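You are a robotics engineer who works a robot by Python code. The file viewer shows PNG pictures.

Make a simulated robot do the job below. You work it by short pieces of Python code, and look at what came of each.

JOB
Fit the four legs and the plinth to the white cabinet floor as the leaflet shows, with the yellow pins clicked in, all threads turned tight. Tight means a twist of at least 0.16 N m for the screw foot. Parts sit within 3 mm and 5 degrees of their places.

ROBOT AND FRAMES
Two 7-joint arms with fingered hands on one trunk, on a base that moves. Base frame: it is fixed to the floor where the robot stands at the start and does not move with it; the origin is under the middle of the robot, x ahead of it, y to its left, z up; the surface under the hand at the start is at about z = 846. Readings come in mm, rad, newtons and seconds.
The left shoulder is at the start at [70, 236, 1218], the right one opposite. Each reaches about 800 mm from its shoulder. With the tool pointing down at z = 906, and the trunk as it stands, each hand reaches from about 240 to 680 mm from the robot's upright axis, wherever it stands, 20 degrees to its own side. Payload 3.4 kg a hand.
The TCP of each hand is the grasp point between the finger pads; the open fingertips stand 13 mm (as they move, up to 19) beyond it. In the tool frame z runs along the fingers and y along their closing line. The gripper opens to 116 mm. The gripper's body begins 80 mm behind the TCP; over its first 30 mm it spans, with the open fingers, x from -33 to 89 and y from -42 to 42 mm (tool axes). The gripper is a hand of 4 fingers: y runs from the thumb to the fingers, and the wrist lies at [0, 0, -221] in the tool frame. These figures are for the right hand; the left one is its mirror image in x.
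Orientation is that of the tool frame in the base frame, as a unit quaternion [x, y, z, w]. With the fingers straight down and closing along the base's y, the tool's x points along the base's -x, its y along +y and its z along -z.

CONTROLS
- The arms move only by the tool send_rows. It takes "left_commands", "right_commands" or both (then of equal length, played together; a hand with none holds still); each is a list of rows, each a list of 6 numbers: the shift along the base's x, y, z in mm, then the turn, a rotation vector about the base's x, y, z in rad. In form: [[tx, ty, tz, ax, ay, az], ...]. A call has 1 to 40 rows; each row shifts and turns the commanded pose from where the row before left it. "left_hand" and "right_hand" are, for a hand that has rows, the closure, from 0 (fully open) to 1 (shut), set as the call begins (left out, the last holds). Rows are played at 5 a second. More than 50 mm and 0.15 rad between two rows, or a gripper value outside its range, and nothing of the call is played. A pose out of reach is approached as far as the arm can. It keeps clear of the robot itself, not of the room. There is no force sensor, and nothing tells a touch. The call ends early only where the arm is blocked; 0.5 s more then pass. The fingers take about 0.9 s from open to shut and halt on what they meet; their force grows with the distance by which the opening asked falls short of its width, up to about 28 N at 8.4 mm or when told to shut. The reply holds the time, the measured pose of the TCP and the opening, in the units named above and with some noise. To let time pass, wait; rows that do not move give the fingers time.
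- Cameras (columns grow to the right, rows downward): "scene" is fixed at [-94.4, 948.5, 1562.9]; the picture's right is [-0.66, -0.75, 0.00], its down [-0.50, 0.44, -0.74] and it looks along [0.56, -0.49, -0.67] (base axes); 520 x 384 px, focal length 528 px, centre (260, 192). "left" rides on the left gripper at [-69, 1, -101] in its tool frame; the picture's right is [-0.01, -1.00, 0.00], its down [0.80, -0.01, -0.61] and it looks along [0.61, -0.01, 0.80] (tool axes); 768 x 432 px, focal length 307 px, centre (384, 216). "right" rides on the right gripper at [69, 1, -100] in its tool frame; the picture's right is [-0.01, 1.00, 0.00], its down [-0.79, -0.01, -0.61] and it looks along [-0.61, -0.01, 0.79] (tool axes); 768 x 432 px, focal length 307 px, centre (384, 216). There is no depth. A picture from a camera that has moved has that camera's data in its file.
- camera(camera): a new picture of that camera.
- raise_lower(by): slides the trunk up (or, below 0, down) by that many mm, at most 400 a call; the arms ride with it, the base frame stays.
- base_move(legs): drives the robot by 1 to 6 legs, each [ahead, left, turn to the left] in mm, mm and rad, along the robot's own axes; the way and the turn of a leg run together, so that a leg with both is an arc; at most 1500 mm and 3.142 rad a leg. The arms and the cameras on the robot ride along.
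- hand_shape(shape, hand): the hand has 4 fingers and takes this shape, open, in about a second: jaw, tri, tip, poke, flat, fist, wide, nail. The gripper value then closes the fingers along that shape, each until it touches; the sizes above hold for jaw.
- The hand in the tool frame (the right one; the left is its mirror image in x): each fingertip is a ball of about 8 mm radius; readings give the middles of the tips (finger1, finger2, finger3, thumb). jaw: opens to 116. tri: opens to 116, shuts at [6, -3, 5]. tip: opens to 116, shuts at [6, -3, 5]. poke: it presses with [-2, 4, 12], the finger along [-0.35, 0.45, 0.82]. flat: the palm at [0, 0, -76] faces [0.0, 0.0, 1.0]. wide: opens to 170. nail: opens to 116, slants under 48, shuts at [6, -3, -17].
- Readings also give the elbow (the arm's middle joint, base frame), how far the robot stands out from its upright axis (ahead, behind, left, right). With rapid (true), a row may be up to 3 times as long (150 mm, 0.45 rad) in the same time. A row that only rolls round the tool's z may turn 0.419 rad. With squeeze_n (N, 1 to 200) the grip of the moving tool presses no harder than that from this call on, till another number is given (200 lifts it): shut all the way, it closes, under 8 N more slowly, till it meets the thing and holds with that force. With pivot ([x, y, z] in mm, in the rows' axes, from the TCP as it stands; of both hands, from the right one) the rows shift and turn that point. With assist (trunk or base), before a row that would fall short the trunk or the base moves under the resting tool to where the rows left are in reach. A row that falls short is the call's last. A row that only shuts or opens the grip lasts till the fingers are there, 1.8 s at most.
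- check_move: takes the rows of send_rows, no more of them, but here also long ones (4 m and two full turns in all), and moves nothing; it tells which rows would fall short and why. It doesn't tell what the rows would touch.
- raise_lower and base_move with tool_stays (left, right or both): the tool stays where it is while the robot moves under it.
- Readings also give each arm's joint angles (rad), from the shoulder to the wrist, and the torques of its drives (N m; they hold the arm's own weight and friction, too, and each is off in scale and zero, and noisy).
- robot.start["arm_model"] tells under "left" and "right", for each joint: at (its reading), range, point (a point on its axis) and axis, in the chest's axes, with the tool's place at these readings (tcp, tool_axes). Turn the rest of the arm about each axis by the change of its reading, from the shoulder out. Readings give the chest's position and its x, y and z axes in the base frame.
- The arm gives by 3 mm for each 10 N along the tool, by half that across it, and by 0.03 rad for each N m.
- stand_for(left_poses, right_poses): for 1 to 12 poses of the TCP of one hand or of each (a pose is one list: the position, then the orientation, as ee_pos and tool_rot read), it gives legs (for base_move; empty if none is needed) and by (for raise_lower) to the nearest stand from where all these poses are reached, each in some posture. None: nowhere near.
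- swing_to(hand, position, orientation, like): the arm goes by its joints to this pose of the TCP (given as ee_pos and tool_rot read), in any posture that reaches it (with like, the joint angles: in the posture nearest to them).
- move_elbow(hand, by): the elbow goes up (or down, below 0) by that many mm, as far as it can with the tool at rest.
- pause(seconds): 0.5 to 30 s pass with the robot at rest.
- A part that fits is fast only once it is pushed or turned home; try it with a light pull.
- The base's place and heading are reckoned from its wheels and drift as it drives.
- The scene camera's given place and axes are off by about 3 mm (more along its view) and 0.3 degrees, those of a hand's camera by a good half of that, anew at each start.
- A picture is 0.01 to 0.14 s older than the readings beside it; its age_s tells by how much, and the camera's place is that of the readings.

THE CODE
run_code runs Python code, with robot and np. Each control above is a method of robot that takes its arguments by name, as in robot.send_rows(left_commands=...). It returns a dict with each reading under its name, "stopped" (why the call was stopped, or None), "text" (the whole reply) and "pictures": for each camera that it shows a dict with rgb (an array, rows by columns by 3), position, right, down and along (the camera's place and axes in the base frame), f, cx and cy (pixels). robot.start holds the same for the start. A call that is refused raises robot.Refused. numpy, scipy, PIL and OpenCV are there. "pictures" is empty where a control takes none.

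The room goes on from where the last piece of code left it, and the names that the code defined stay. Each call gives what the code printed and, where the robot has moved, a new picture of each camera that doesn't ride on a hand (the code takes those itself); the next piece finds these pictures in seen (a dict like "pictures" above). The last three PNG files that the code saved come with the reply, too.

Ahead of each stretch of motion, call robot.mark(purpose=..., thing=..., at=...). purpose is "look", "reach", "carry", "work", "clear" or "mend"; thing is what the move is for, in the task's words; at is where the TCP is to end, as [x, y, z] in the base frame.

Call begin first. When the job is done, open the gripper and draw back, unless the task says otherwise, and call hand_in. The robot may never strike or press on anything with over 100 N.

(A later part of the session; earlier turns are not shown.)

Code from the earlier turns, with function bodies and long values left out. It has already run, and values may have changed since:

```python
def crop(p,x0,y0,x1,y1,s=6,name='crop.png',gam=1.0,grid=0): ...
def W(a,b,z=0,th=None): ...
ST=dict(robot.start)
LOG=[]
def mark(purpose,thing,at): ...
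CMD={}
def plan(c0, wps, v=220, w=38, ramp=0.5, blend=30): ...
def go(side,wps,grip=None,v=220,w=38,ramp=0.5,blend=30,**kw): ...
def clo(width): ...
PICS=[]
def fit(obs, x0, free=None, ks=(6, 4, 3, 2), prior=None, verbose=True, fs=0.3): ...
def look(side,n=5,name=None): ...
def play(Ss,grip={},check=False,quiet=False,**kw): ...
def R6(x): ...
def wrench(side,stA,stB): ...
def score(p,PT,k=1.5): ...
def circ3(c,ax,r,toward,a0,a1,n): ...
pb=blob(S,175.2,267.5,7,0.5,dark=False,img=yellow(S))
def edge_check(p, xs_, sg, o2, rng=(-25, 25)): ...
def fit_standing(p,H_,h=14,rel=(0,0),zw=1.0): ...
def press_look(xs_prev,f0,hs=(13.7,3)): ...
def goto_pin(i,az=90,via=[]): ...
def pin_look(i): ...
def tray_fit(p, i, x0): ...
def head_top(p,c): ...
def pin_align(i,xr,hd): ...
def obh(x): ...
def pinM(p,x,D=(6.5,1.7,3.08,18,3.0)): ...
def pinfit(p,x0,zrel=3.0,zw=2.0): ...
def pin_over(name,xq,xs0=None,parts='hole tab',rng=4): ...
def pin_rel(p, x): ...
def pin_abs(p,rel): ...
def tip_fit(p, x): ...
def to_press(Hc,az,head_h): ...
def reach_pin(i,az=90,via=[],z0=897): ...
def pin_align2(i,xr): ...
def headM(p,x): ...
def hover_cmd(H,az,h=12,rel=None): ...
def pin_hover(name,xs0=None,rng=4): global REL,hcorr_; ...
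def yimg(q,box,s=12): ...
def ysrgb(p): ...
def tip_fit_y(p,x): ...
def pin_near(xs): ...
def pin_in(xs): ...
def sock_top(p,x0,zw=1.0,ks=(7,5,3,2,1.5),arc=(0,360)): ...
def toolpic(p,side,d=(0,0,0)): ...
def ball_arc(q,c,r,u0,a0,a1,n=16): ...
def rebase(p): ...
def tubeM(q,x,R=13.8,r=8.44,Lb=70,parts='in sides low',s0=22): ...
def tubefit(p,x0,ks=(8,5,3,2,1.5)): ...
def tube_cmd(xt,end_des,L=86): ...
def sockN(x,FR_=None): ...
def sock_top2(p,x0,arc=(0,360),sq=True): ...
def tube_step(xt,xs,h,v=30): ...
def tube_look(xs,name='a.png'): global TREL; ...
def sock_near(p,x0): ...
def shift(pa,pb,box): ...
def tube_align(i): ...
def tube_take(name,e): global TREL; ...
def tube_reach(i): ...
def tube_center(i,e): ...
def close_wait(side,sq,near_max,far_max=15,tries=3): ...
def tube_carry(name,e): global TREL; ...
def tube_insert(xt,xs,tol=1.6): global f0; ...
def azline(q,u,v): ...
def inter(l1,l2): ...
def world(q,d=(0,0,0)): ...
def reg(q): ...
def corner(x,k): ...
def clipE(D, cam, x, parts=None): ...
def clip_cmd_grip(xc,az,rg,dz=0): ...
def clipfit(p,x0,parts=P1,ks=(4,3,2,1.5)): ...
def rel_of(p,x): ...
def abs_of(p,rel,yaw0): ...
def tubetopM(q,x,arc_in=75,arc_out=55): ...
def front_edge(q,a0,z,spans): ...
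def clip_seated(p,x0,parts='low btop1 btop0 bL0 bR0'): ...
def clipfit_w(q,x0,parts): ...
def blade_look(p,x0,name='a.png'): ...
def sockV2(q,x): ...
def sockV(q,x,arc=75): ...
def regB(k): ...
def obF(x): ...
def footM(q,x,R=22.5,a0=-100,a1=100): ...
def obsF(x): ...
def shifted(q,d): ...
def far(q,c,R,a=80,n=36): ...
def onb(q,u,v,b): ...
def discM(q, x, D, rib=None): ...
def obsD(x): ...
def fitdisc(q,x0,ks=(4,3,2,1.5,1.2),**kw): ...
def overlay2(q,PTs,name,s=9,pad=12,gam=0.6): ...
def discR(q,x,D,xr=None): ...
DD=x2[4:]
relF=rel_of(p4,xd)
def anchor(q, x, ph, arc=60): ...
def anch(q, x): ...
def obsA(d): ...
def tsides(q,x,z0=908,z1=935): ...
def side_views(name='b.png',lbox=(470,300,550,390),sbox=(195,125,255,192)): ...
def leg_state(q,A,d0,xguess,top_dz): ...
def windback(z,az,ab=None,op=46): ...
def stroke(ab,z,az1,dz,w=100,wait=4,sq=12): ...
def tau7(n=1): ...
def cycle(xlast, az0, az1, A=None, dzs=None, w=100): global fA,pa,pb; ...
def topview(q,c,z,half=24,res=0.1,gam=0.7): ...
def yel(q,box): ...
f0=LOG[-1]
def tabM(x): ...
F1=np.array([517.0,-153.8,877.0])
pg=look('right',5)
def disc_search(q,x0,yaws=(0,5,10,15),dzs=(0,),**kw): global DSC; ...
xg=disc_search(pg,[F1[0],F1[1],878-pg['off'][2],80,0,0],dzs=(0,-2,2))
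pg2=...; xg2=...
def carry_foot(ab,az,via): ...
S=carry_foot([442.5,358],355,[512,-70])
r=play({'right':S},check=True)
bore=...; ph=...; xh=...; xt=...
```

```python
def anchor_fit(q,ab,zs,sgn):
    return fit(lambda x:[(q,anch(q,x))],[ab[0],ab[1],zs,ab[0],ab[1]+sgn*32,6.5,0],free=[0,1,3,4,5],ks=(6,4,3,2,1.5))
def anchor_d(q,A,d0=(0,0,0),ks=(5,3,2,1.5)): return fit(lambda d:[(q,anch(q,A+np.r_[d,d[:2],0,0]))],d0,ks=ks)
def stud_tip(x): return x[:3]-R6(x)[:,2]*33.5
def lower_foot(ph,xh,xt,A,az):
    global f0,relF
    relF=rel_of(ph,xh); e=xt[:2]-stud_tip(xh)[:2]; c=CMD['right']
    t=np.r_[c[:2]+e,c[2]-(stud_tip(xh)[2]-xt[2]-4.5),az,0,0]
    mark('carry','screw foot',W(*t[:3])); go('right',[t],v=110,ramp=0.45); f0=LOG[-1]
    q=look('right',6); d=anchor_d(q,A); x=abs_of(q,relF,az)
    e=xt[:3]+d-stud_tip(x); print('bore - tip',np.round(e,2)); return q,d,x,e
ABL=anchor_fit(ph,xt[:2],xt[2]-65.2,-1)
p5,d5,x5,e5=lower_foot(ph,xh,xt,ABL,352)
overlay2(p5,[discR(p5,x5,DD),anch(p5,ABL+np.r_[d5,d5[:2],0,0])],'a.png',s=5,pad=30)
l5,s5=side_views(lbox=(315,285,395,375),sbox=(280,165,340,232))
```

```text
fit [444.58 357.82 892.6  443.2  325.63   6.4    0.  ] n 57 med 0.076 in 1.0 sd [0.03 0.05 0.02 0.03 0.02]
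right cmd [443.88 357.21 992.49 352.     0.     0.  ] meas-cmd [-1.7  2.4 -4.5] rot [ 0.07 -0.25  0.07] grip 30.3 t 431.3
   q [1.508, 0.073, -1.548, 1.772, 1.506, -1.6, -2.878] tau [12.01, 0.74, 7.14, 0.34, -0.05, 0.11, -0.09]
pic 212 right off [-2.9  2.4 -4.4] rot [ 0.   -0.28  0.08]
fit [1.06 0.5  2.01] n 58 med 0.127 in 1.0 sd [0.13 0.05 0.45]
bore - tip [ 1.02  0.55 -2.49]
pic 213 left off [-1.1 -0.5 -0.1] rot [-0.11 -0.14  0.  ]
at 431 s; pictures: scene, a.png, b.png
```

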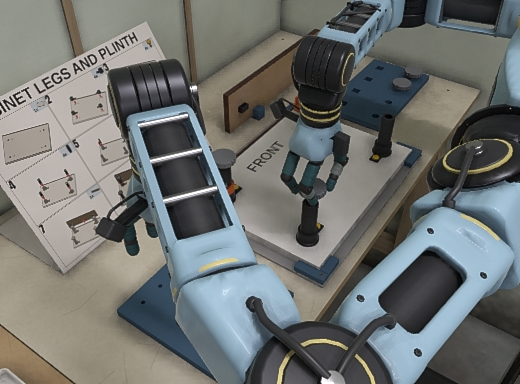

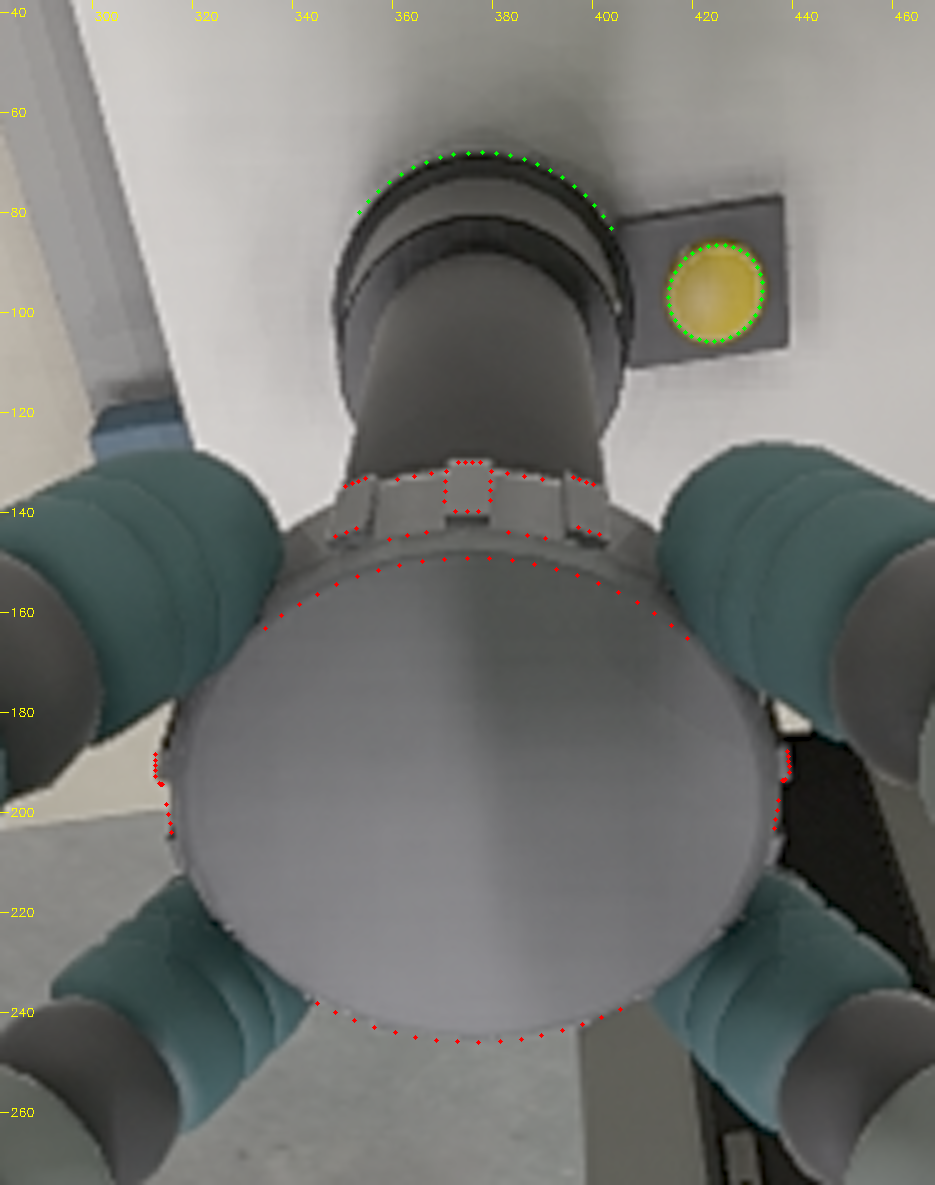

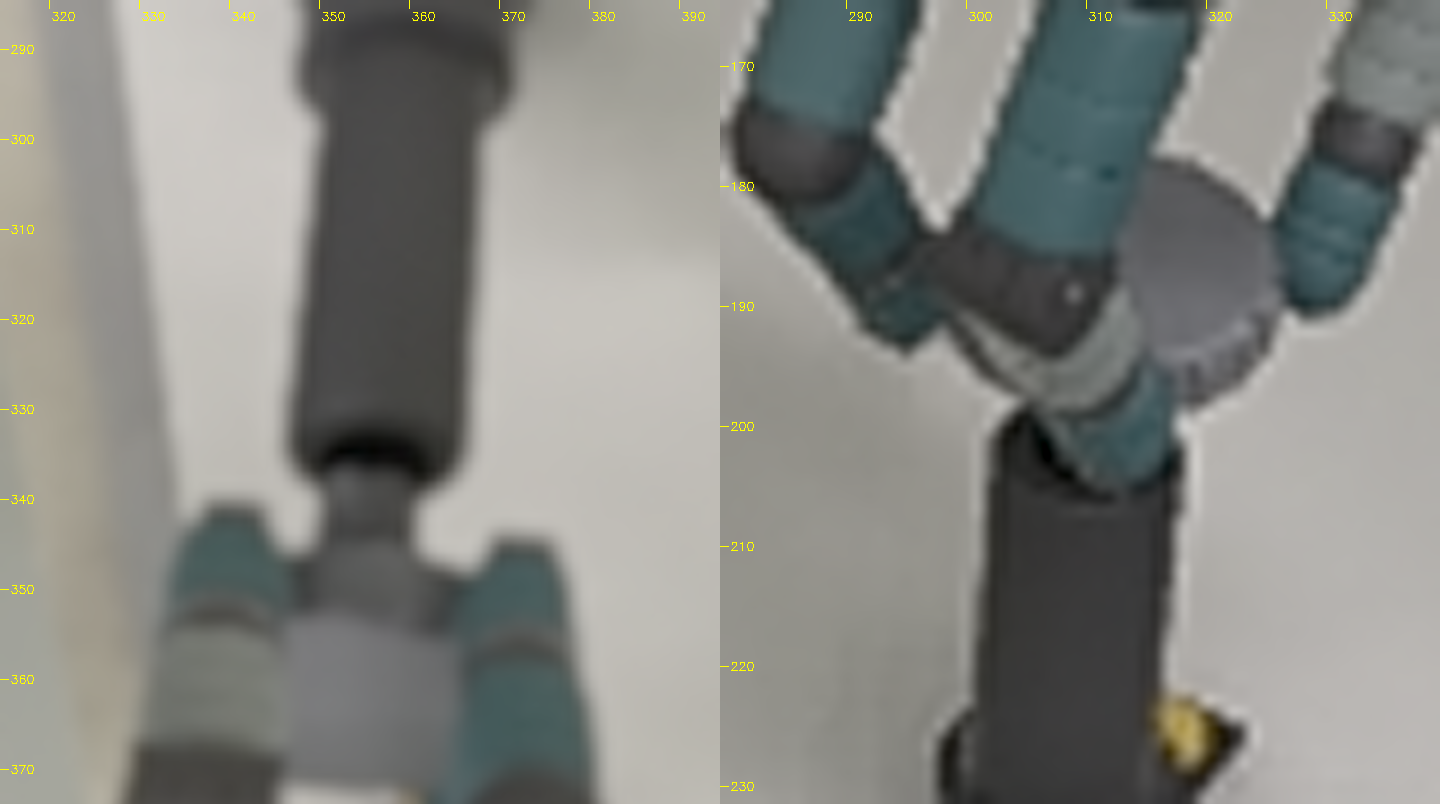

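```python
def insert_foot(e,A,d,x,az):
    c=CMD['right'].copy(); h=x[2]-(A[2]+d[2]); t=np.r_[c[:2]+e[:2],c[2]-(h-93.1)-2.3,az,0,0]
    mark('carry','screw foot',W(*t[:3]))
    go('right',[dict(c=[t[0],t[1],c[2]-1.5,az,0,0],r=1),t],v=16,ramp=0.3)
    F=wrench('right',f0,LOG[-1]); q=look('right',6); d=anchor_d(q,A,d); x=disc_search(q,abs_of(q,relF,az),yaws=(0,))
    h=x[2]-A[2]-d[2]; print('F',np.round(F,1),'disc top over socket top',round(h,2),'disc - socket',np.round(x[:2]-A[:2]-d[:2],2),'top meas',round(x[2]+q['off'][2],1))
    return q,d,x,h,F
p6,d6,x6,h6,F6=insert_foot(np.array([0.7,0.5]),ABL,d5,x5,352)
l6,s6=side_views(lbox=(315,285,395,375),sbox=(280,165,340,232))
```

```text
right cmd [444.58 357.71 982.1  352.     0.     0.  ] meas-cmd [-2.2  1.2 -3.9] rot [ 0.07 -0.25 -0.04] grip 30.3 t 433.0
   q [1.494, 0.075, -1.562, 1.77, 1.489, -1.587, -2.882] tau [11.46, 0.24, 6.49, 0.52, -0.04, -0.06, -0.11]
pic 215 right off [-3.   1.8 -2.9] rot [ 0.11 -0.24 -0.04]
fit [1.53 0.95 1.21] n 56 med 0.107 in 0.91 sd [0.1  0.04 0.34]
disc [445.4  357.7  985.62 351.76   0.36  -0.31] score 0.81
F [-0.3 -0.4 -1.6] disc top over socket top 91.81 disc - socket [-0.71 -1.08] top meas 982.7
pic 216 left off [-1.2 -0.5 -0.2] rot [-0.11 -0.14 -0.  ]
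at 433 s; pictures: scene, b.png
```

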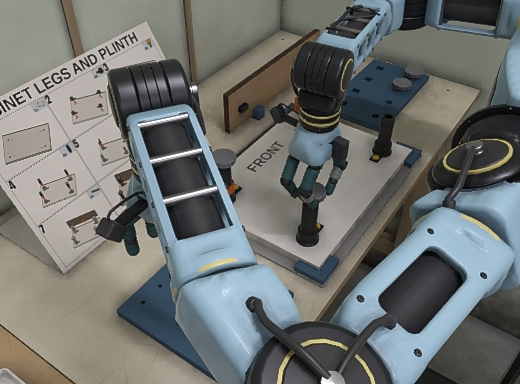

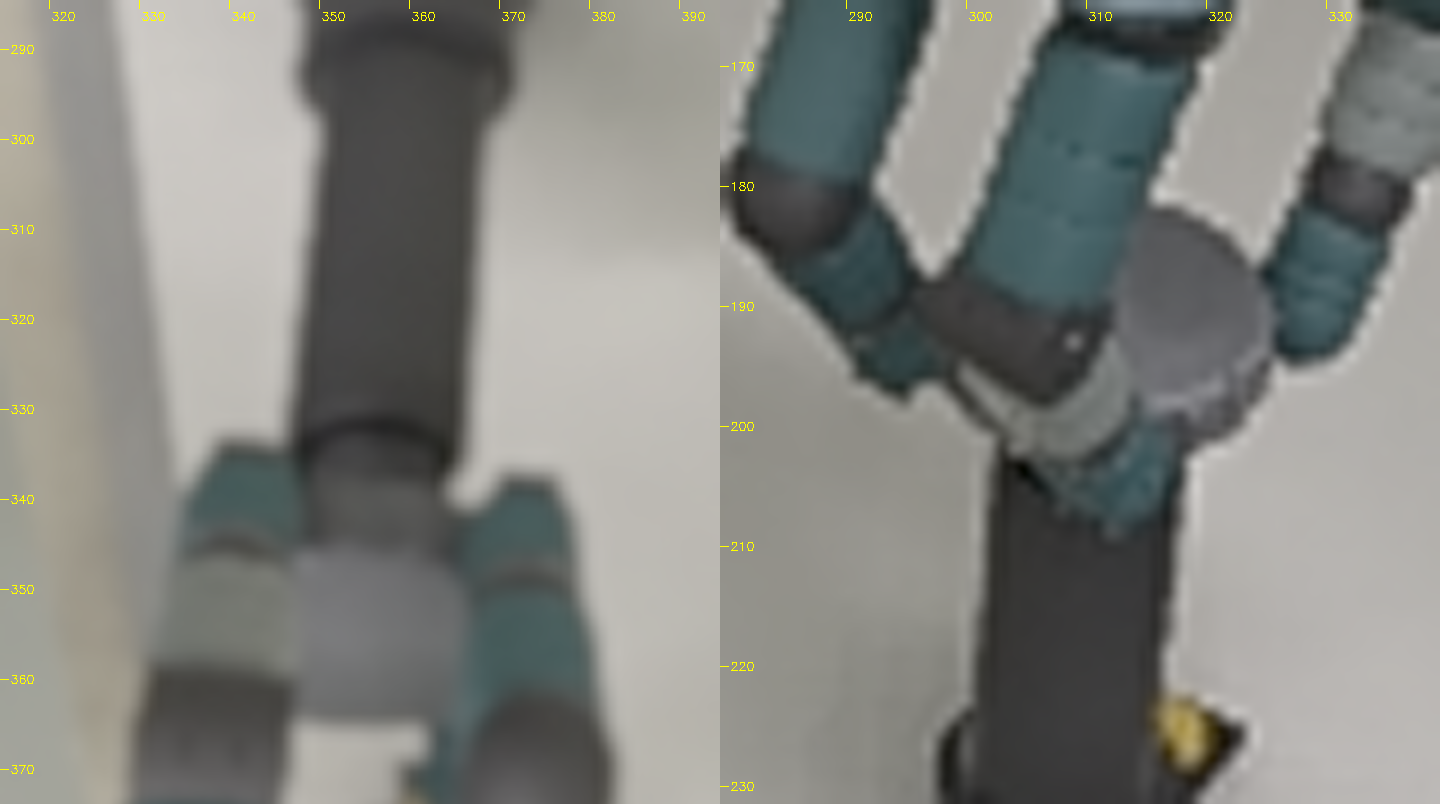

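```python
def first_stroke(ab,pre,az1,w=90):
    c=CMD['right'].copy(); c1=np.r_[ab,c[2]-pre,c[3],0,0]; dz=(c[3]-az1)/360*3.0
    mark('work','screw foot',W(ab[0],ab[1],c1[2]-dz))
    S=np.r_[[c],[c1],plan(c1,[[ab[0],ab[1],c1[2]-dz,az1,0,0]],w=w,ramp=0.6)]
    play({'right':S},rapid=True)
    F=wrench('right',f0,LOG[-1]); q=look('right',5); x=disc_search(q,abs_of(q,relF,az1),yaws=(0,))
    print('F',np.round(F,1),'tau7',tau7(),'top meas',round(x[2]+q['off'][2],1)); return q,x
q7_,xl=first_stroke(CMD['right'][:2]+[0.4,0.7],1.8,22)
TURN=x6[3]-xl[3]; print('turned',TURN)
l6,s6=side_views(lbox=(315,285,395,375),sbox=(280,165,340,232))
```

```text
right cmd [444.98 358.41 977.55  22.     0.     0.  ] meas-cmd [-1.3  2.  -1. ] rot [-0.11 -0.12  0.22] grip 30.1 t 438.5
   q [1.227, 0.04, -1.353, 1.759, 1.257, -1.824, 2.824] tau [11.14, -1.55, 4.77, 1.05, -0.25, -0.01, -0.02]
pic 218 right off [-2.1  1.2 -0.9] rot [-0.09 -0.14  0.15]
disc [445.66 358.86 981.23  22.4    0.09   0.05] score 0.77
F [-0.6  0.9 -3.5] tau7 -0.02 top meas 980.4
turned 329.35770288448055
pic 219 left off [-1.3 -0.6 -0. ] rot [-0.11 -0.14 -0.  ]
at 439 s; pictures: scene, b.png
```

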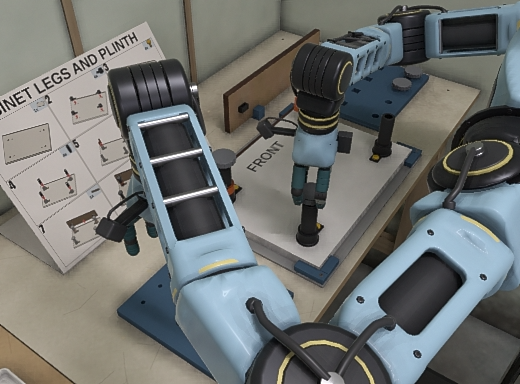

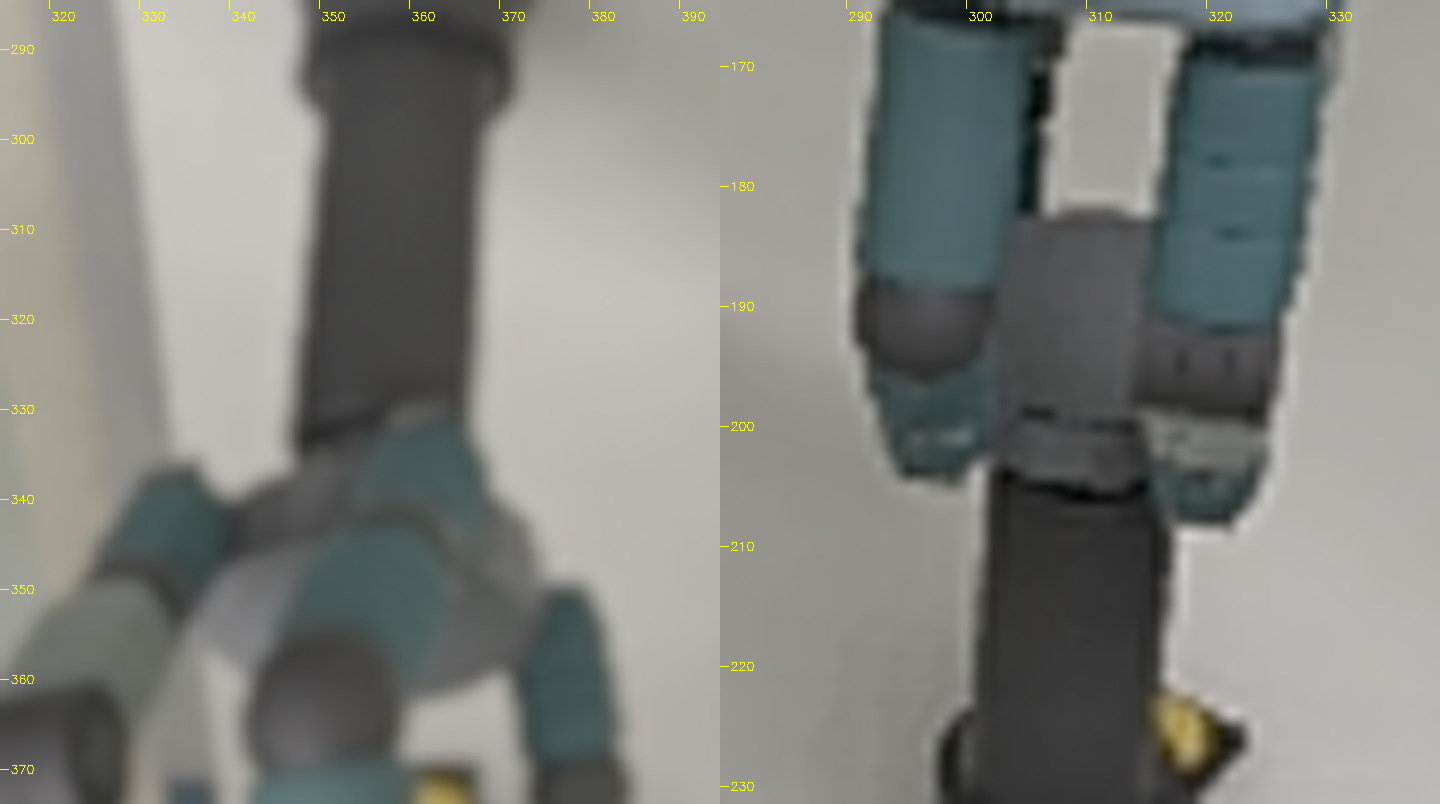

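```python
def stroke(ab,z,az1,dz,w=100,wait=4,sq=12,op=23):
    c=CMD['right'].copy(); c1=np.r_[ab,z,c[3],0,0]
    mark('work','screw foot',W(ab[0],ab[1],z-dz))
    S=plan(c1,[[ab[0],ab[1],z-dz,az1,0,0]],w=w,ramp=0.4); S=np.r_[[c],[c1]*(wait-1),S]
    play({'right':S},{'right':clo(op)},rapid=True,squeeze_n=sq,quiet=True)
wr20=lambda x:(x+10)%20-10
def regrip_look(xlast,az0,A):
    global pa,fA,TURN
    ztop=xlast[2]+PICS[-1]['off'][2] if False else xlast[2]
    windback(ztop-2.2,az0,ab=CMD['right'][:2]); fA=LOG[-1]
    pa=look('right',5); y=az0+wr20(xlast[3]-az0)
    xa=disc_search(pa,[CMD['right'][0],CMD['right'][1],xlast[2],y,0,0],yaws=(0,),dzs=(0,-2,2))
    d=fit(lambda d:[(pa,anch(pa,A+np.r_[d,d[:2],0,0]))],np.r_[xa[:2]-A[:2],-pa['off'][2]-2.7],ks=(5,3,2,1.5),verbose=False)
    TURN-=wr20(xa[3]-xlast[3]); h=xa[2]-A[2]-d[2]
    print('socket',np.round(A[:3]+d,2),'disc top over socket top',round(h,2),'top meas',round(xa[2]+pa['off'][2],1),'turn so far',round(TURN,1))
    ok=DSC>0.6 and np.linalg.norm(xa[:2]-CMD['right'][:2])<3.5 and abs(xa[2]-xlast[2])<4.5
    return xa,0.5*(xa[:2]+A[:2]+d[:2]),ok
def after_turn(xa,az0):
    global pb,TURN
    az1=CMD['right'][3]; t=tau7(); pb=look('right',5); c=CMD['right']
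    xb=disc_search(pb,[c[0],c[1],c[2]+3,xa[3]-az0+az1,0,0],yaws=(0,-5,5,10))
    slip=wr20((xb[3]-az1)-(xa[3]-az0)); xb[3]=xa[3]-az0+az1+slip; TURN+=xa[3]-xb[3]
    print('F',np.round(wrench('right',fA,LOG[-1]),1),'tau7',t,'slip',round(slip,1),'top meas',round(xb[2]+pb['off'][2],1),'TURN',round(TURN,1),'grip',ST['right_grip_width'],'t',ST['clock'])
    return xb,slip,t
def cycle(xlast,az0,az1,A):
    xa,ab,ok=regrip_look(xlast,az0,A)
    if not ok: print('odd disc pose'); return xa,None,None
    stroke(ab,xa[2]-2.0,az1,(az0-az1)/360*3.0+0.4)
    return after_turn(xa,az0)
for k in range(3):
    xl,slip,t=cycle(xl,352,22,ABL)
    if slip is None or abs(slip)>2 or abs(t)>0.2: break
crop(pb,260,20,500,260,s=4,name='a.png',gam=0.6,grid=20)
```

```text
right cmd [444.98 358.41 979.03 352.     0.     0.  ] meas-cmd [-2.2  0.5 -2.7] rot [-0.25 -0.07  0.07] grip 46.2 t 443.4
   q [1.499, 0.07, -1.573, 1.759, 1.497, -1.581, -2.885] tau [11.88, -0.81, 7.46, 0.38, 0.03, 0.06, -0.17]
pic 221 right off [-2.6  0.8 -2.4] rot [-0.3  -0.11  0.06]
disc [445.61 359.25 983.3  342.69  -0.01  -0.25] score 0.83
socket [446.51 359.56 894.55] disc top over socket top 88.75 top meas 980.9 turn so far 329.1
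pic 222 right off [-3.2  0.9 -3. ] rot [0.   0.07 0.27]
disc [446.16 359.54 982.54  13.86  -0.03   0.9 ] score 0.69
F [-0.5  1.2 -1.5] tau7 -0.04 slip 1.2 top meas 979.6 TURN 657.9 grip 30.2 t 448.6
right cmd [446.06 359.41 980.34 352.     0.     0.  ] meas-cmd [-2.3  1.9 -2.2] rot [-0.09  0.13 -0.04] grip 46.5 t 453.5
   q [1.489, 0.068, -1.567, 1.754, 1.491, -1.583, -2.89] tau [12.22, 0.14, 6.98, 1.07, -0.01, 0.16, -0.13]
pic 223 right off [-2.6  1.8 -2.1] rot [-0.12  0.12 -0.02]
disc [445.96 359.08 979.82 355.99  -0.5    0.17] score 0.82
socket [446.82 359.12 894.2 ] disc top over socket top 85.62 top meas 977.7 turn so far 655.8
pic 224 right off [-3.2  1.7 -2.2] rot [ 0.01 -0.03 -0.1 ]
disc [446.8  359.13 976.63  26.04  -0.27   0.51] score 0.79
F [ 0.2  0.8 -3.3] tau7 0.02 slip 0.0 top meas 974.4 TURN 985.7 grip 31.1 t 458.8
right cmd [446.39 359.1  974.43 352.     0.     0.  ] meas-cmd [-1.3  2.  -2.3] rot [-0.25 -0.07  0.3 ] grip 45.6 t 463.6
   q [1.484, 0.066, -1.58, 1.749, 1.482, -1.576, -2.897] tau [12.56, 0.29, 7.36, 1.0, -0.07, 0.21, -0.09]
pic 225 right off [-1.9  1.5 -2.1] rot [-0.29 -0.07  0.33]
disc [444.94 359.33 976.52 346.35  -0.51  -0.42] score 0.74
socket [446.09 359.58 893.92] disc top over socket top 82.6 top meas 974.4 turn so far 985.4
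pic 226 right off [-3.2 -0.3 -2.1] rot [ 0.06 -0.05  0.05]
disc [444.47 359.16 975.43  16.32   0.6   -0.89] score 0.77
F [-1.8  0.2 -0.2] tau7 -0.01 slip -0.0 top meas 973.3 TURN 1315.4 grip 28.1 t 469.7
at 470 s; pictures: scene, a.png
```

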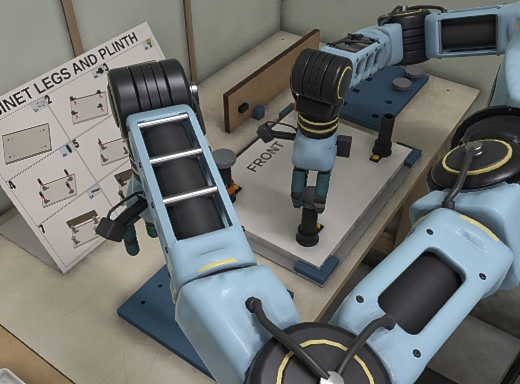

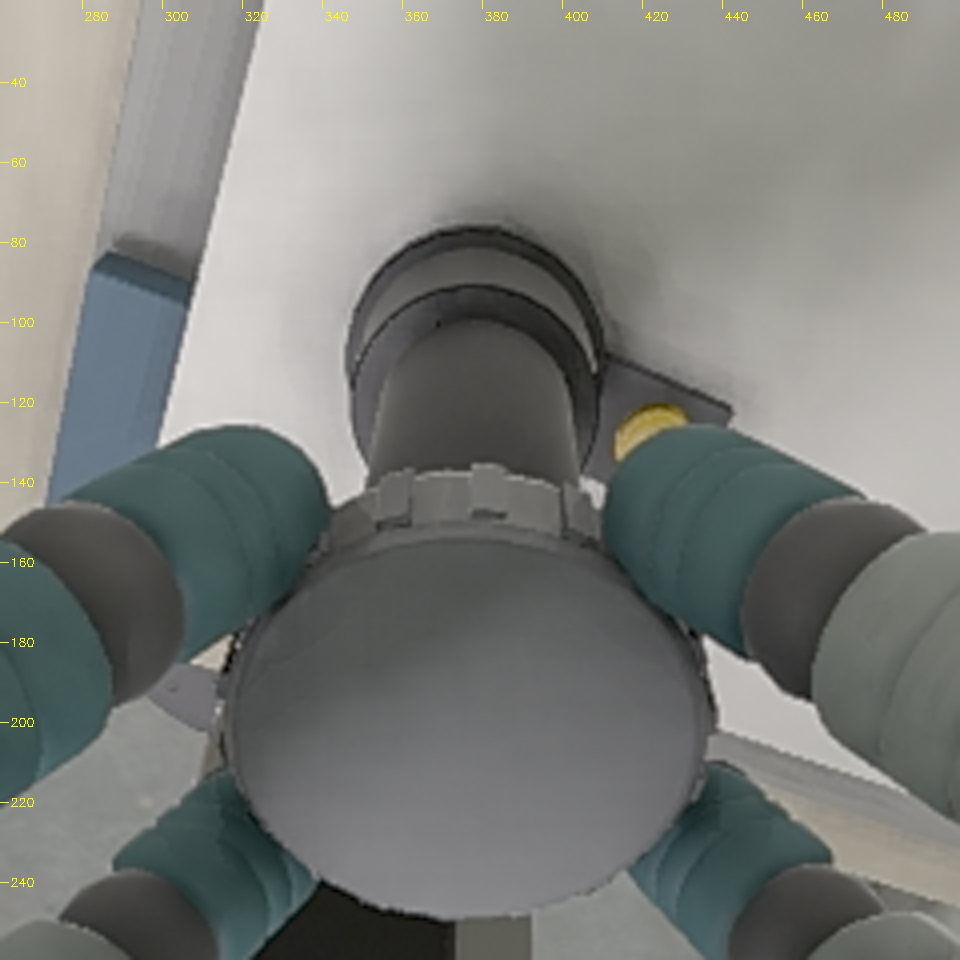

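```python
def turn_step(dang,w=45):
    c=CMD['right'].copy(); t=np.r_[c[:2],c[2]-dang/360*3,c[3]-dang,0,0]
    mark('work','screw foot',W(*t[:3])); play({'right':plan(c,[t],w=w,ramp=0.2)},rapid=True,quiet=True)
def tau_avg(n=6):
    v=[]
    for k in range(n):
        r=robot.camera(camera='right'); v.append(r['right_joint torques'][6] if 'right_joint torques' in r else np.nan)
    return np.round(np.mean(v),3),np.round(np.std(v),3)
xa,ab,ok=regrip_look(xl,200,ABL); az0=200
if ok:
    stroke(ab,xa[2]-2.2,200-(1385-TURN),0.9,w=80)
    xl,slip,t=after_turn(xa,az0); print(tau_avg())
    for k in range(5):
        if t>0.13 or abs(slip)>2.5: break
        xa,az0=xl.copy(),CMD['right'][3]; turn_step(15); xl,slip,t=after_turn(xa,az0); print(tau_avg())
crop(pb,260,20,500,260,s=4,name='a.png',gam=0.6,grid=20)
```

```text
right cmd [445.51 359.46 973.23 200.     0.     0.  ] meas-cmd [-1.5  1.  -2.2] rot [-0.13  0.22  0.19] grip 47.0 t 473.4
   q [1.421, 0.068, -1.524, 1.751, 1.433, -1.634, -0.248] tau [12.54, -0.79, 7.07, 1.5, 0.12, 0.02, -0.12]
pic 227 right off [-2.2  0.4 -1.6] rot [-0.1   0.31  0.16]
disc [443.63 359.39 974.3  197.5   -0.47   0.09] score 0.83
socket [442.9  359.65 899.12] disc top over socket top 75.18 top meas 972.7 turn so far 1314.3
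pic 228 right off [-2.1  0.6 -2.5] rot [0.21 0.22 0.17]
disc [442.62 360.1  973.54 128.2    0.6   -0.83] score 0.89
F [-0.8  0.4 -3.9] tau7 -0.07 slip 1.4 top meas 971.1 TURN 1383.6 grip 31.3 t 476.3
(np.float64(nan), np.float64(nan))
pic 229 right off [-2.3  1.6 -1.8] rot [0.25 0.1  0.06]
disc [442.89 360.38 973.65 112.66   0.23  -0.76] score 0.84
F [-1.8  0.3 -2.4] tau7 -0.04 slip -0.5 top meas 971.8 TURN 1399.1 grip 31.0 t 477.5
(np.float64(nan), np.float64(nan))
pic 230 right off [-2.5  0.3 -1.8] rot [ 0.23 -0.07  0.  ]
disc [443.22 360.41 973.52  98.05   0.23  -0.86] score 0.82
F [-1.3  0.1 -3.7] tau7 -0.04 slip 0.4 top meas 971.7 TURN 1413.7 grip 31.7 t 478.7
(np.float64(nan), np.float64(nan))
pic 231 right off [-2.3  0.9 -2.5] rot [ 0.26 -0.18  0.22]
disc [443.46 360.47 973.63  83.89   0.07  -1.14] score 0.73
F [-1.1  0.9 -3.4] tau7 0.13 slip 0.8 top meas 971.1 TURN 1427.9 grip 31.1 t 479.9
(np.float64(nan), np.float64(nan))
pic 232 right off [-2.   1.  -2.3] rot [ 0.14 -0.3   0.72]
disc [443.7  360.2  973.34  70.64   0.17  -0.61] score 0.7
F [-1.   0.1  0. ] tau7 0.24 slip 1.8 top meas 971.0 TURN 1441.1 grip 31.6 t 481.2
(np.float64(nan), np.float64(nan))
at 481 s; pictures: scene, a.png
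```

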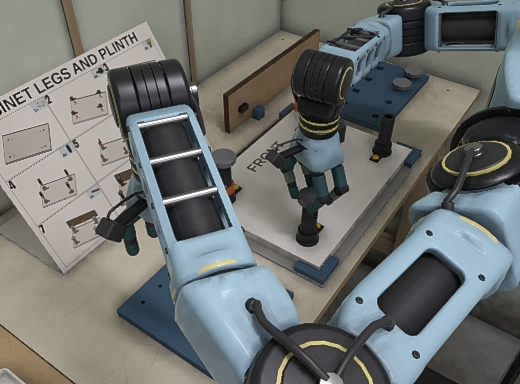

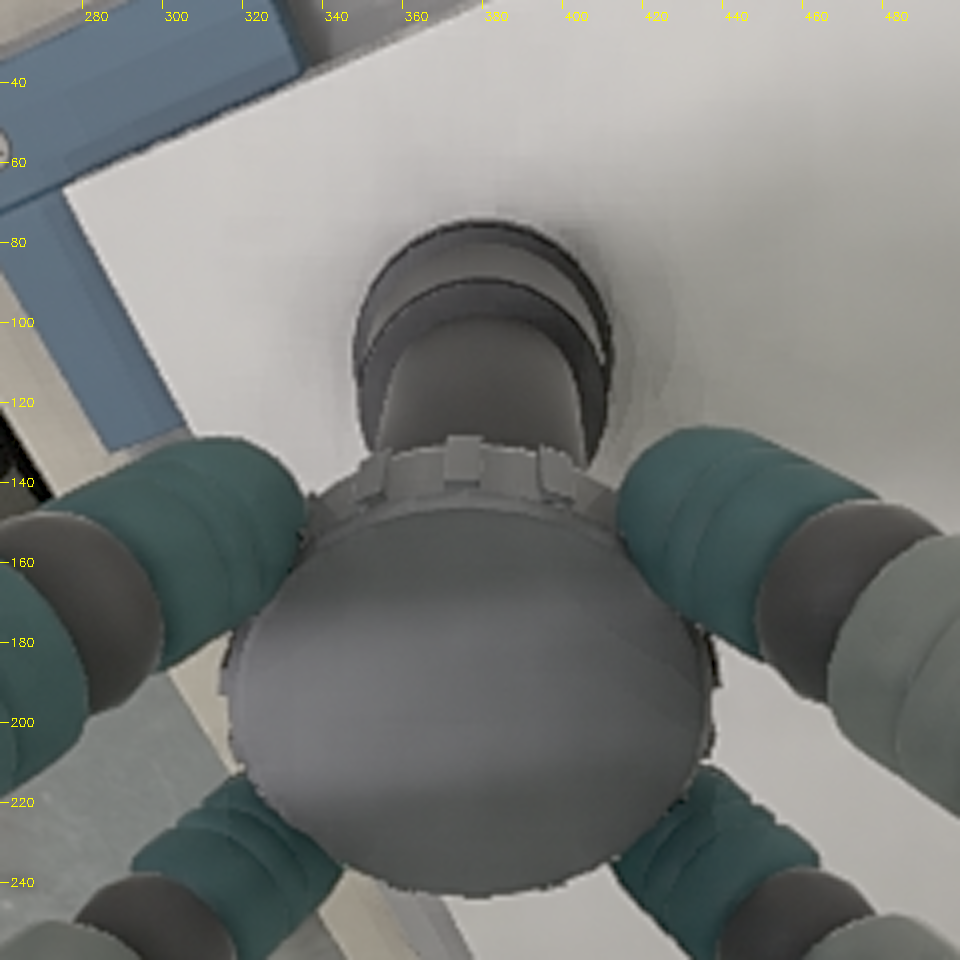

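```python
xa,az0=xl.copy(),CMD['right'][3]; turn_step(10); xl,slip,t=after_turn(xa,az0)
print(np.round(ST['right_fingertips'],1))
crop(pb,260,20,500,260,s=4,name='a.png',gam=0.6,grid=20)
l6,s6=side_views(lbox=(315,265,395,355),sbox=(280,180,340,250))
```

```text
pic 233 right off [-2.7  1.  -2.3] rot [ 0.13 -0.32  1.19]
disc [443.68 360.27 972.87  63.4   -2.61  -1.11] score 0.67
F [-1.8  0.3 -1.7] tau7 0.33 slip 2.8 top meas 970.5 TURN 1448.4 grip 31.5 t 482.5
[[ 19.2  20.8   3.1]
 [-19.   21.7   4.2]
 [-19.3 -21.1   3.7]
 [ 18.4 -22.    3.8]]
pic 234 left off [-0.5 -0.2 -0.6] rot [-0.1  -0.06 -0.05]
at 483 s; pictures: scene, a.png, b.png
```

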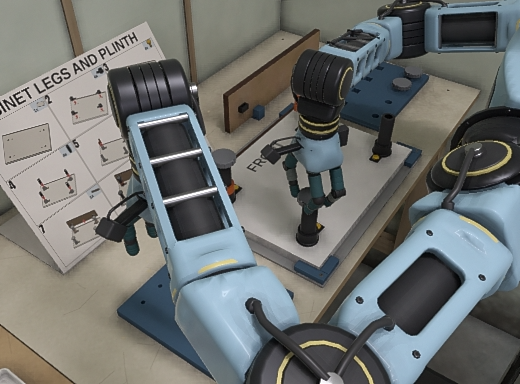

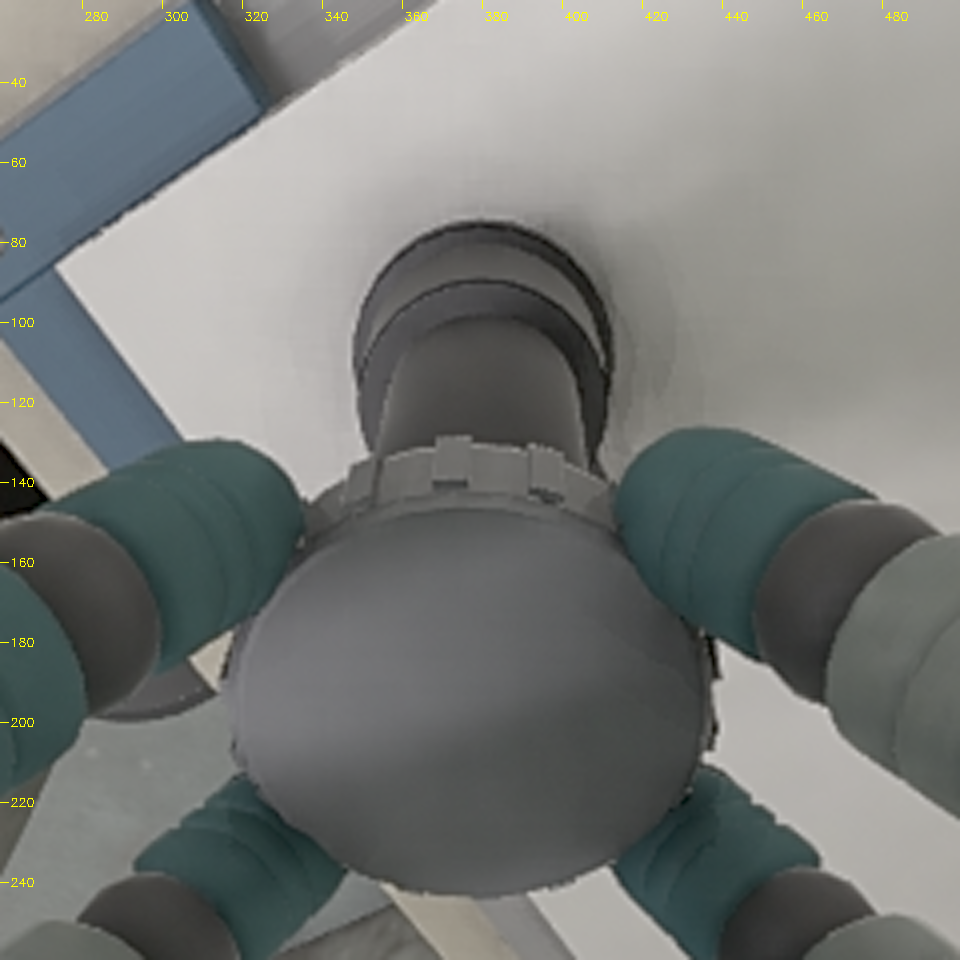

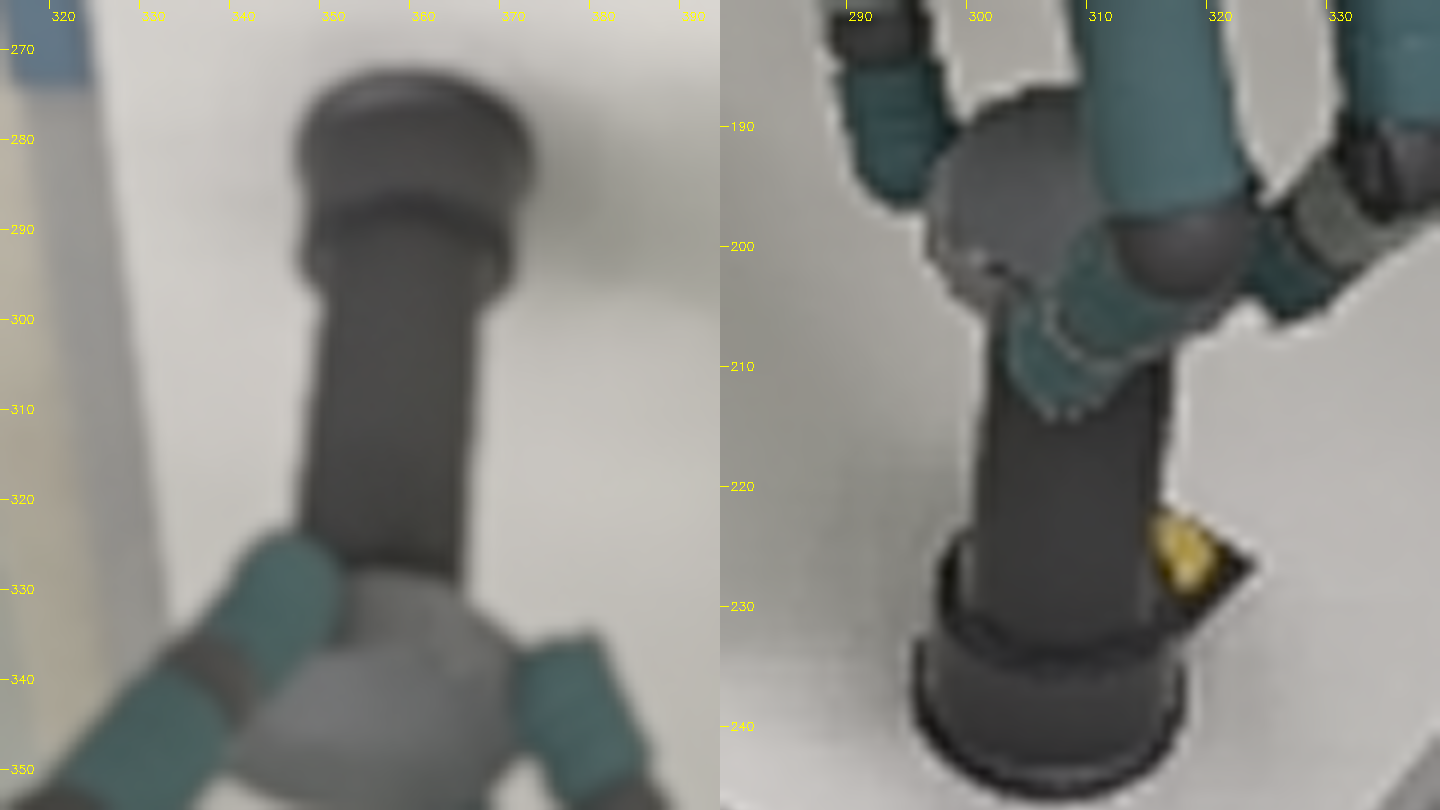

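```python
def reach_foot(F,via):
    c=CMD['right'].copy()
    wps=[dict(c=[c[0],c[1],1008,c[3],0,0],v=120,r=16)]+via+[dict(c=[F[0],F[1],965,90,0,0],r=35),dict(c=[*F,90,0,0],v=110)]
    S=plan(c,wps,v=220,w=41,ramp=0.5); return np.r_[S[:1],S[:1],S]
F2=np.array([516.3,-228.0,879.5])
S=reach_foot(F2,[dict(c=[515,48,1008,80,0,0],r=60)]); print(np.round(S[:,:4]))
r=play({'right':S},check=True); print(r['text'][:40])
def grab_foot(F,S):
    global pg,xg,pg2,xg2
    mark('reach','screw foot',W(*F))
    play({'right':S},{'right':clo(54)},squeeze_n=12)
    pg=look('right',5); xg=disc_search(pg,[F[0],F[1],877.5-pg['off'][2],80,0,0],dzs=(0,-2,2))
    if DSC>0.72 and np.linalg.norm(xg[:2]-F[:2])<5:
        t=np.r_[xg[:2],xg[2]-1.4,90,0,0]; mark('reach','screw foot',W(*t[:3]))
        play({'right':np.array([CMD['right'],t,t,t,t,t])},{'right':clo(23)},squeeze_n=12)
        print(np.round(ST['right_fingertips'],1))
        pg2=look('right',5); xg2=disc_search(pg2,np.r_[t[:2],t[2]+2.5,xg[3],0,0],yaws=(0,))
        overlay2(pg2,[discR(pg2,xg2,DD)],'a.png',s=4,pad=50)
    else: overlay2(pg,[discR(pg,xg,DD)],'a.png',s=4,pad=50)
if 'every row is in reach' in r['text']: grab_foot(F2,S)
s17=look('scene',20)
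def yelc(q,box):
    im=q['f32'][box[1]:box[3],box[0]:box[2]]; y=np.clip((im[...,0]+im[...,1])/2-im[...,2]-12,0,None)*(im[...,1]>0.78*im[...,0])
    V,U=np.mgrid[box[1]:box[3],box[0]:box[2]]; return np.round([(y*U).sum()/y.sum(),(y*V).sum()/y.sum(),y.sum()],2)
PB={'FL':(232,180,243,194),'FR':(294,122,307,134),'BL':(313,219,326,233),'BR':(369,150,382,163)}
for q in (PICS[162],s17): print({k:yelc(q,b).tolist() for k,b in PB.items()})
```

```text
[[ 443.  360.  971.   59.]
 [ 443.  360.  971.   59.]
 [ 443.  360.  971.   59.]
 [ 443.  360.  979.   59.]
 [ 444.  357. 1002.   59.]
 [ 452.  321. 1008.   62.]
 [ 462.  279. 1008.   65.]
 [ 472.  237. 1008.   67.]
 [ 481.  195. 1008.   70.]
 [ 491.  152. 1008.   73.]
 [ 501.  110. 1008.   76.]
 [ 509.   68. 1007.   78.]
 [ 514.   25. 1004.   81.]
 [ 515.  -18.  998.   82.]
 [ 516.  -61.  991.   84.]
 [ 516. -104.  984.   86.]
 [ 516. -147.  978.   87.]
 [ 516. -190.  971.   89.]
 [ 516. -221.  955.   90.]
 [ 516. -228.  931.   90.]
 [ 516. -228.  909.   90.]
 [ 516. -228.  888.   90.]
 [ 516. -228.  880.   90.]]
22 rows: every row is in reach
right fingertips at the last pose, as now bent (base frame): [[570.0, -72.0, 874.0], [580.0, -109.0, 873.0], [539.0, -119.0, 873.0], [529.0, -84.0, 873.0]]
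every row is in reach
right fingertips a
right cmd [ 516.3 -228.   879.5   90.     0.     0. ] meas-cmd [-0.6  0.3 -1.4] rot [ 0.23 -0.11  0.22] grip 53.7 t 489.0
   q [1.047, 1.473, -1.36, 1.562, 1.525, -1.258, 0.084] tau [8.37, 6.14, 6.71, 0.46, -0.07, 0.05, -0.1]
pic 236 right off [-1.2 -0.4 -1.7] rot [ 0.23 -0.08  0.21]
disc [ 515.9  -226.52  879.66   90.15   -0.62    0.13] score 0.83
right cmd [ 515.9  -226.52  878.26   90.      0.      0.  ] meas-cmd [-0.9  0.8 -2.8] rot [ 0.23 -0.11  0.22] grip 27.5 t 490.0
   q [1.045, 1.471, -1.361, 1.564, 1.524, -1.253, 0.089] tau [7.31, 5.24, 6.8, -0.05, 0.02, 0.11, -0.03]
[[ 18.8  21.    4.3]
 [-18.4  21.7   4.1]
 [-19.  -21.8   3.6]
 [ 19.9 -20.4   3.9]]
pic 237 right off [-1.7  0.5 -2.4] rot [ 0.23 -0.09  0.17]
disc [ 516.29 -226.4   880.21   88.93   -0.41    0.65] score 0.79
{'FL': [236.48, 186.52, 1010.3], 'FR': [300.34, 127.51, 1359.2], 'BL': [318.5, 225.05, 1023.5], 'BR': [375.28, 156.68, 1348.0]}
{'FL': [236.13, 186.55, 1138.25], 'FR': [300.19, 127.5, 1180.22], 'BL': [318.21, 225.19, 1152.2], 'BR': [375.22, 156.78, 1352.22]}
at 490 s; pictures: scene, a.png
```

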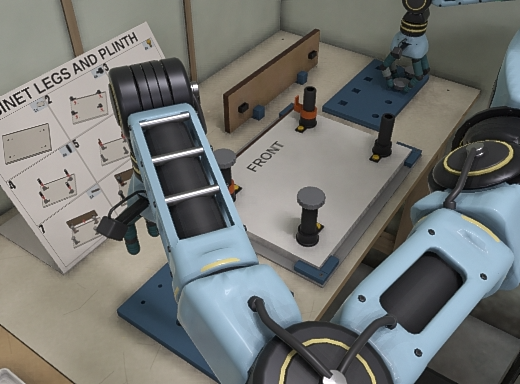

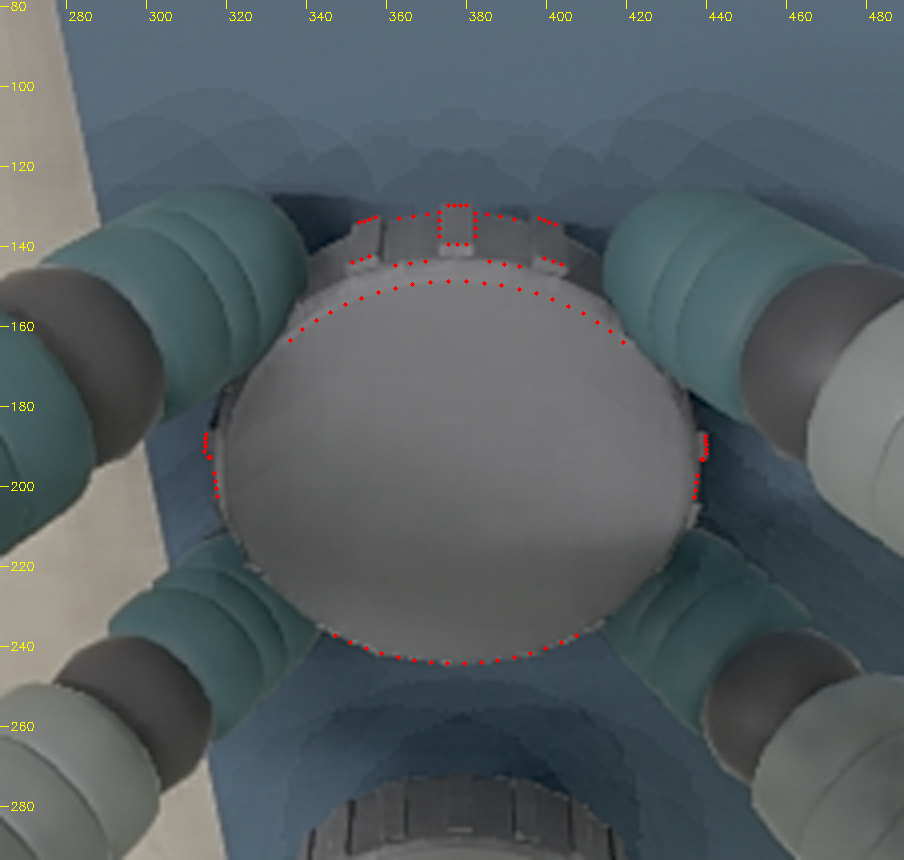

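```python
S=carry_foot([627.5,47.5],295,[540,-165]); print(len(S))
r=play({'right':S},check=True); print(r['text'][:40])
if 'every row is in reach' in r['text']:
    mark('carry','screw foot',W(627.5,47.5,1041))
    play({'right':S},rapid=True)
    ph=look('right',5); print(np.round(ST['right_fingertips'],1))
    xh=disc_search(ph,abs_of(ph,rel_of(pg2,xg2),295),yaws=(0,))
    xt=fit(lambda x:[(ph,bore(ph,x))],[627.5,48,955.5-ph['off'][2]],ks=(7,4,3,2,1.5))
    overlay2(ph,[discR(ph,xh,DD),bore(ph,xt)],'a.png',s=4,pad=100)
```

```text
21
20 rows: every row is in reach
right fingertips at the last pose, as now bent (base frame): [[591.0, 171.0, 1035.0], [567.0, 199.0, 1035.0], [601.0, 227.0, 1035.0], [623.0, 196.0, 1035.0]]
every row is in reach
right fingertips a
right cmd [ 627.5   47.5 1041.   295.     0.     0. ] meas-cmd [-2.  -0.  -1.3] rot [ 0.25 -0.06 -0.08] grip 28.0 t 495.5
   q [1.445, 0.799, -1.269, 1.562, 1.48, -1.775, -2.836] tau [14.14, 1.15, 7.29, 0.91, -0.09, 0.1, -0.13]
pic 239 right off [-2.2  1.3 -0.8] rot [ 0.17 -0.08 -0.16]
[[ 18.8  21.    4.3]
 [-18.4  21.7   4.1]
 [-19.  -21.8   3.6]
 [ 19.9 -20.4   3.9]]
disc [ 627.25   47.15 1043.23  294.36    0.61    0.05] score 0.79
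fit [628.35  48.43 956.52] n 40 med 0.044 in 1.0 sd [0.02 0.05 0.17]
at 495 s; pictures: scene, a.png
```

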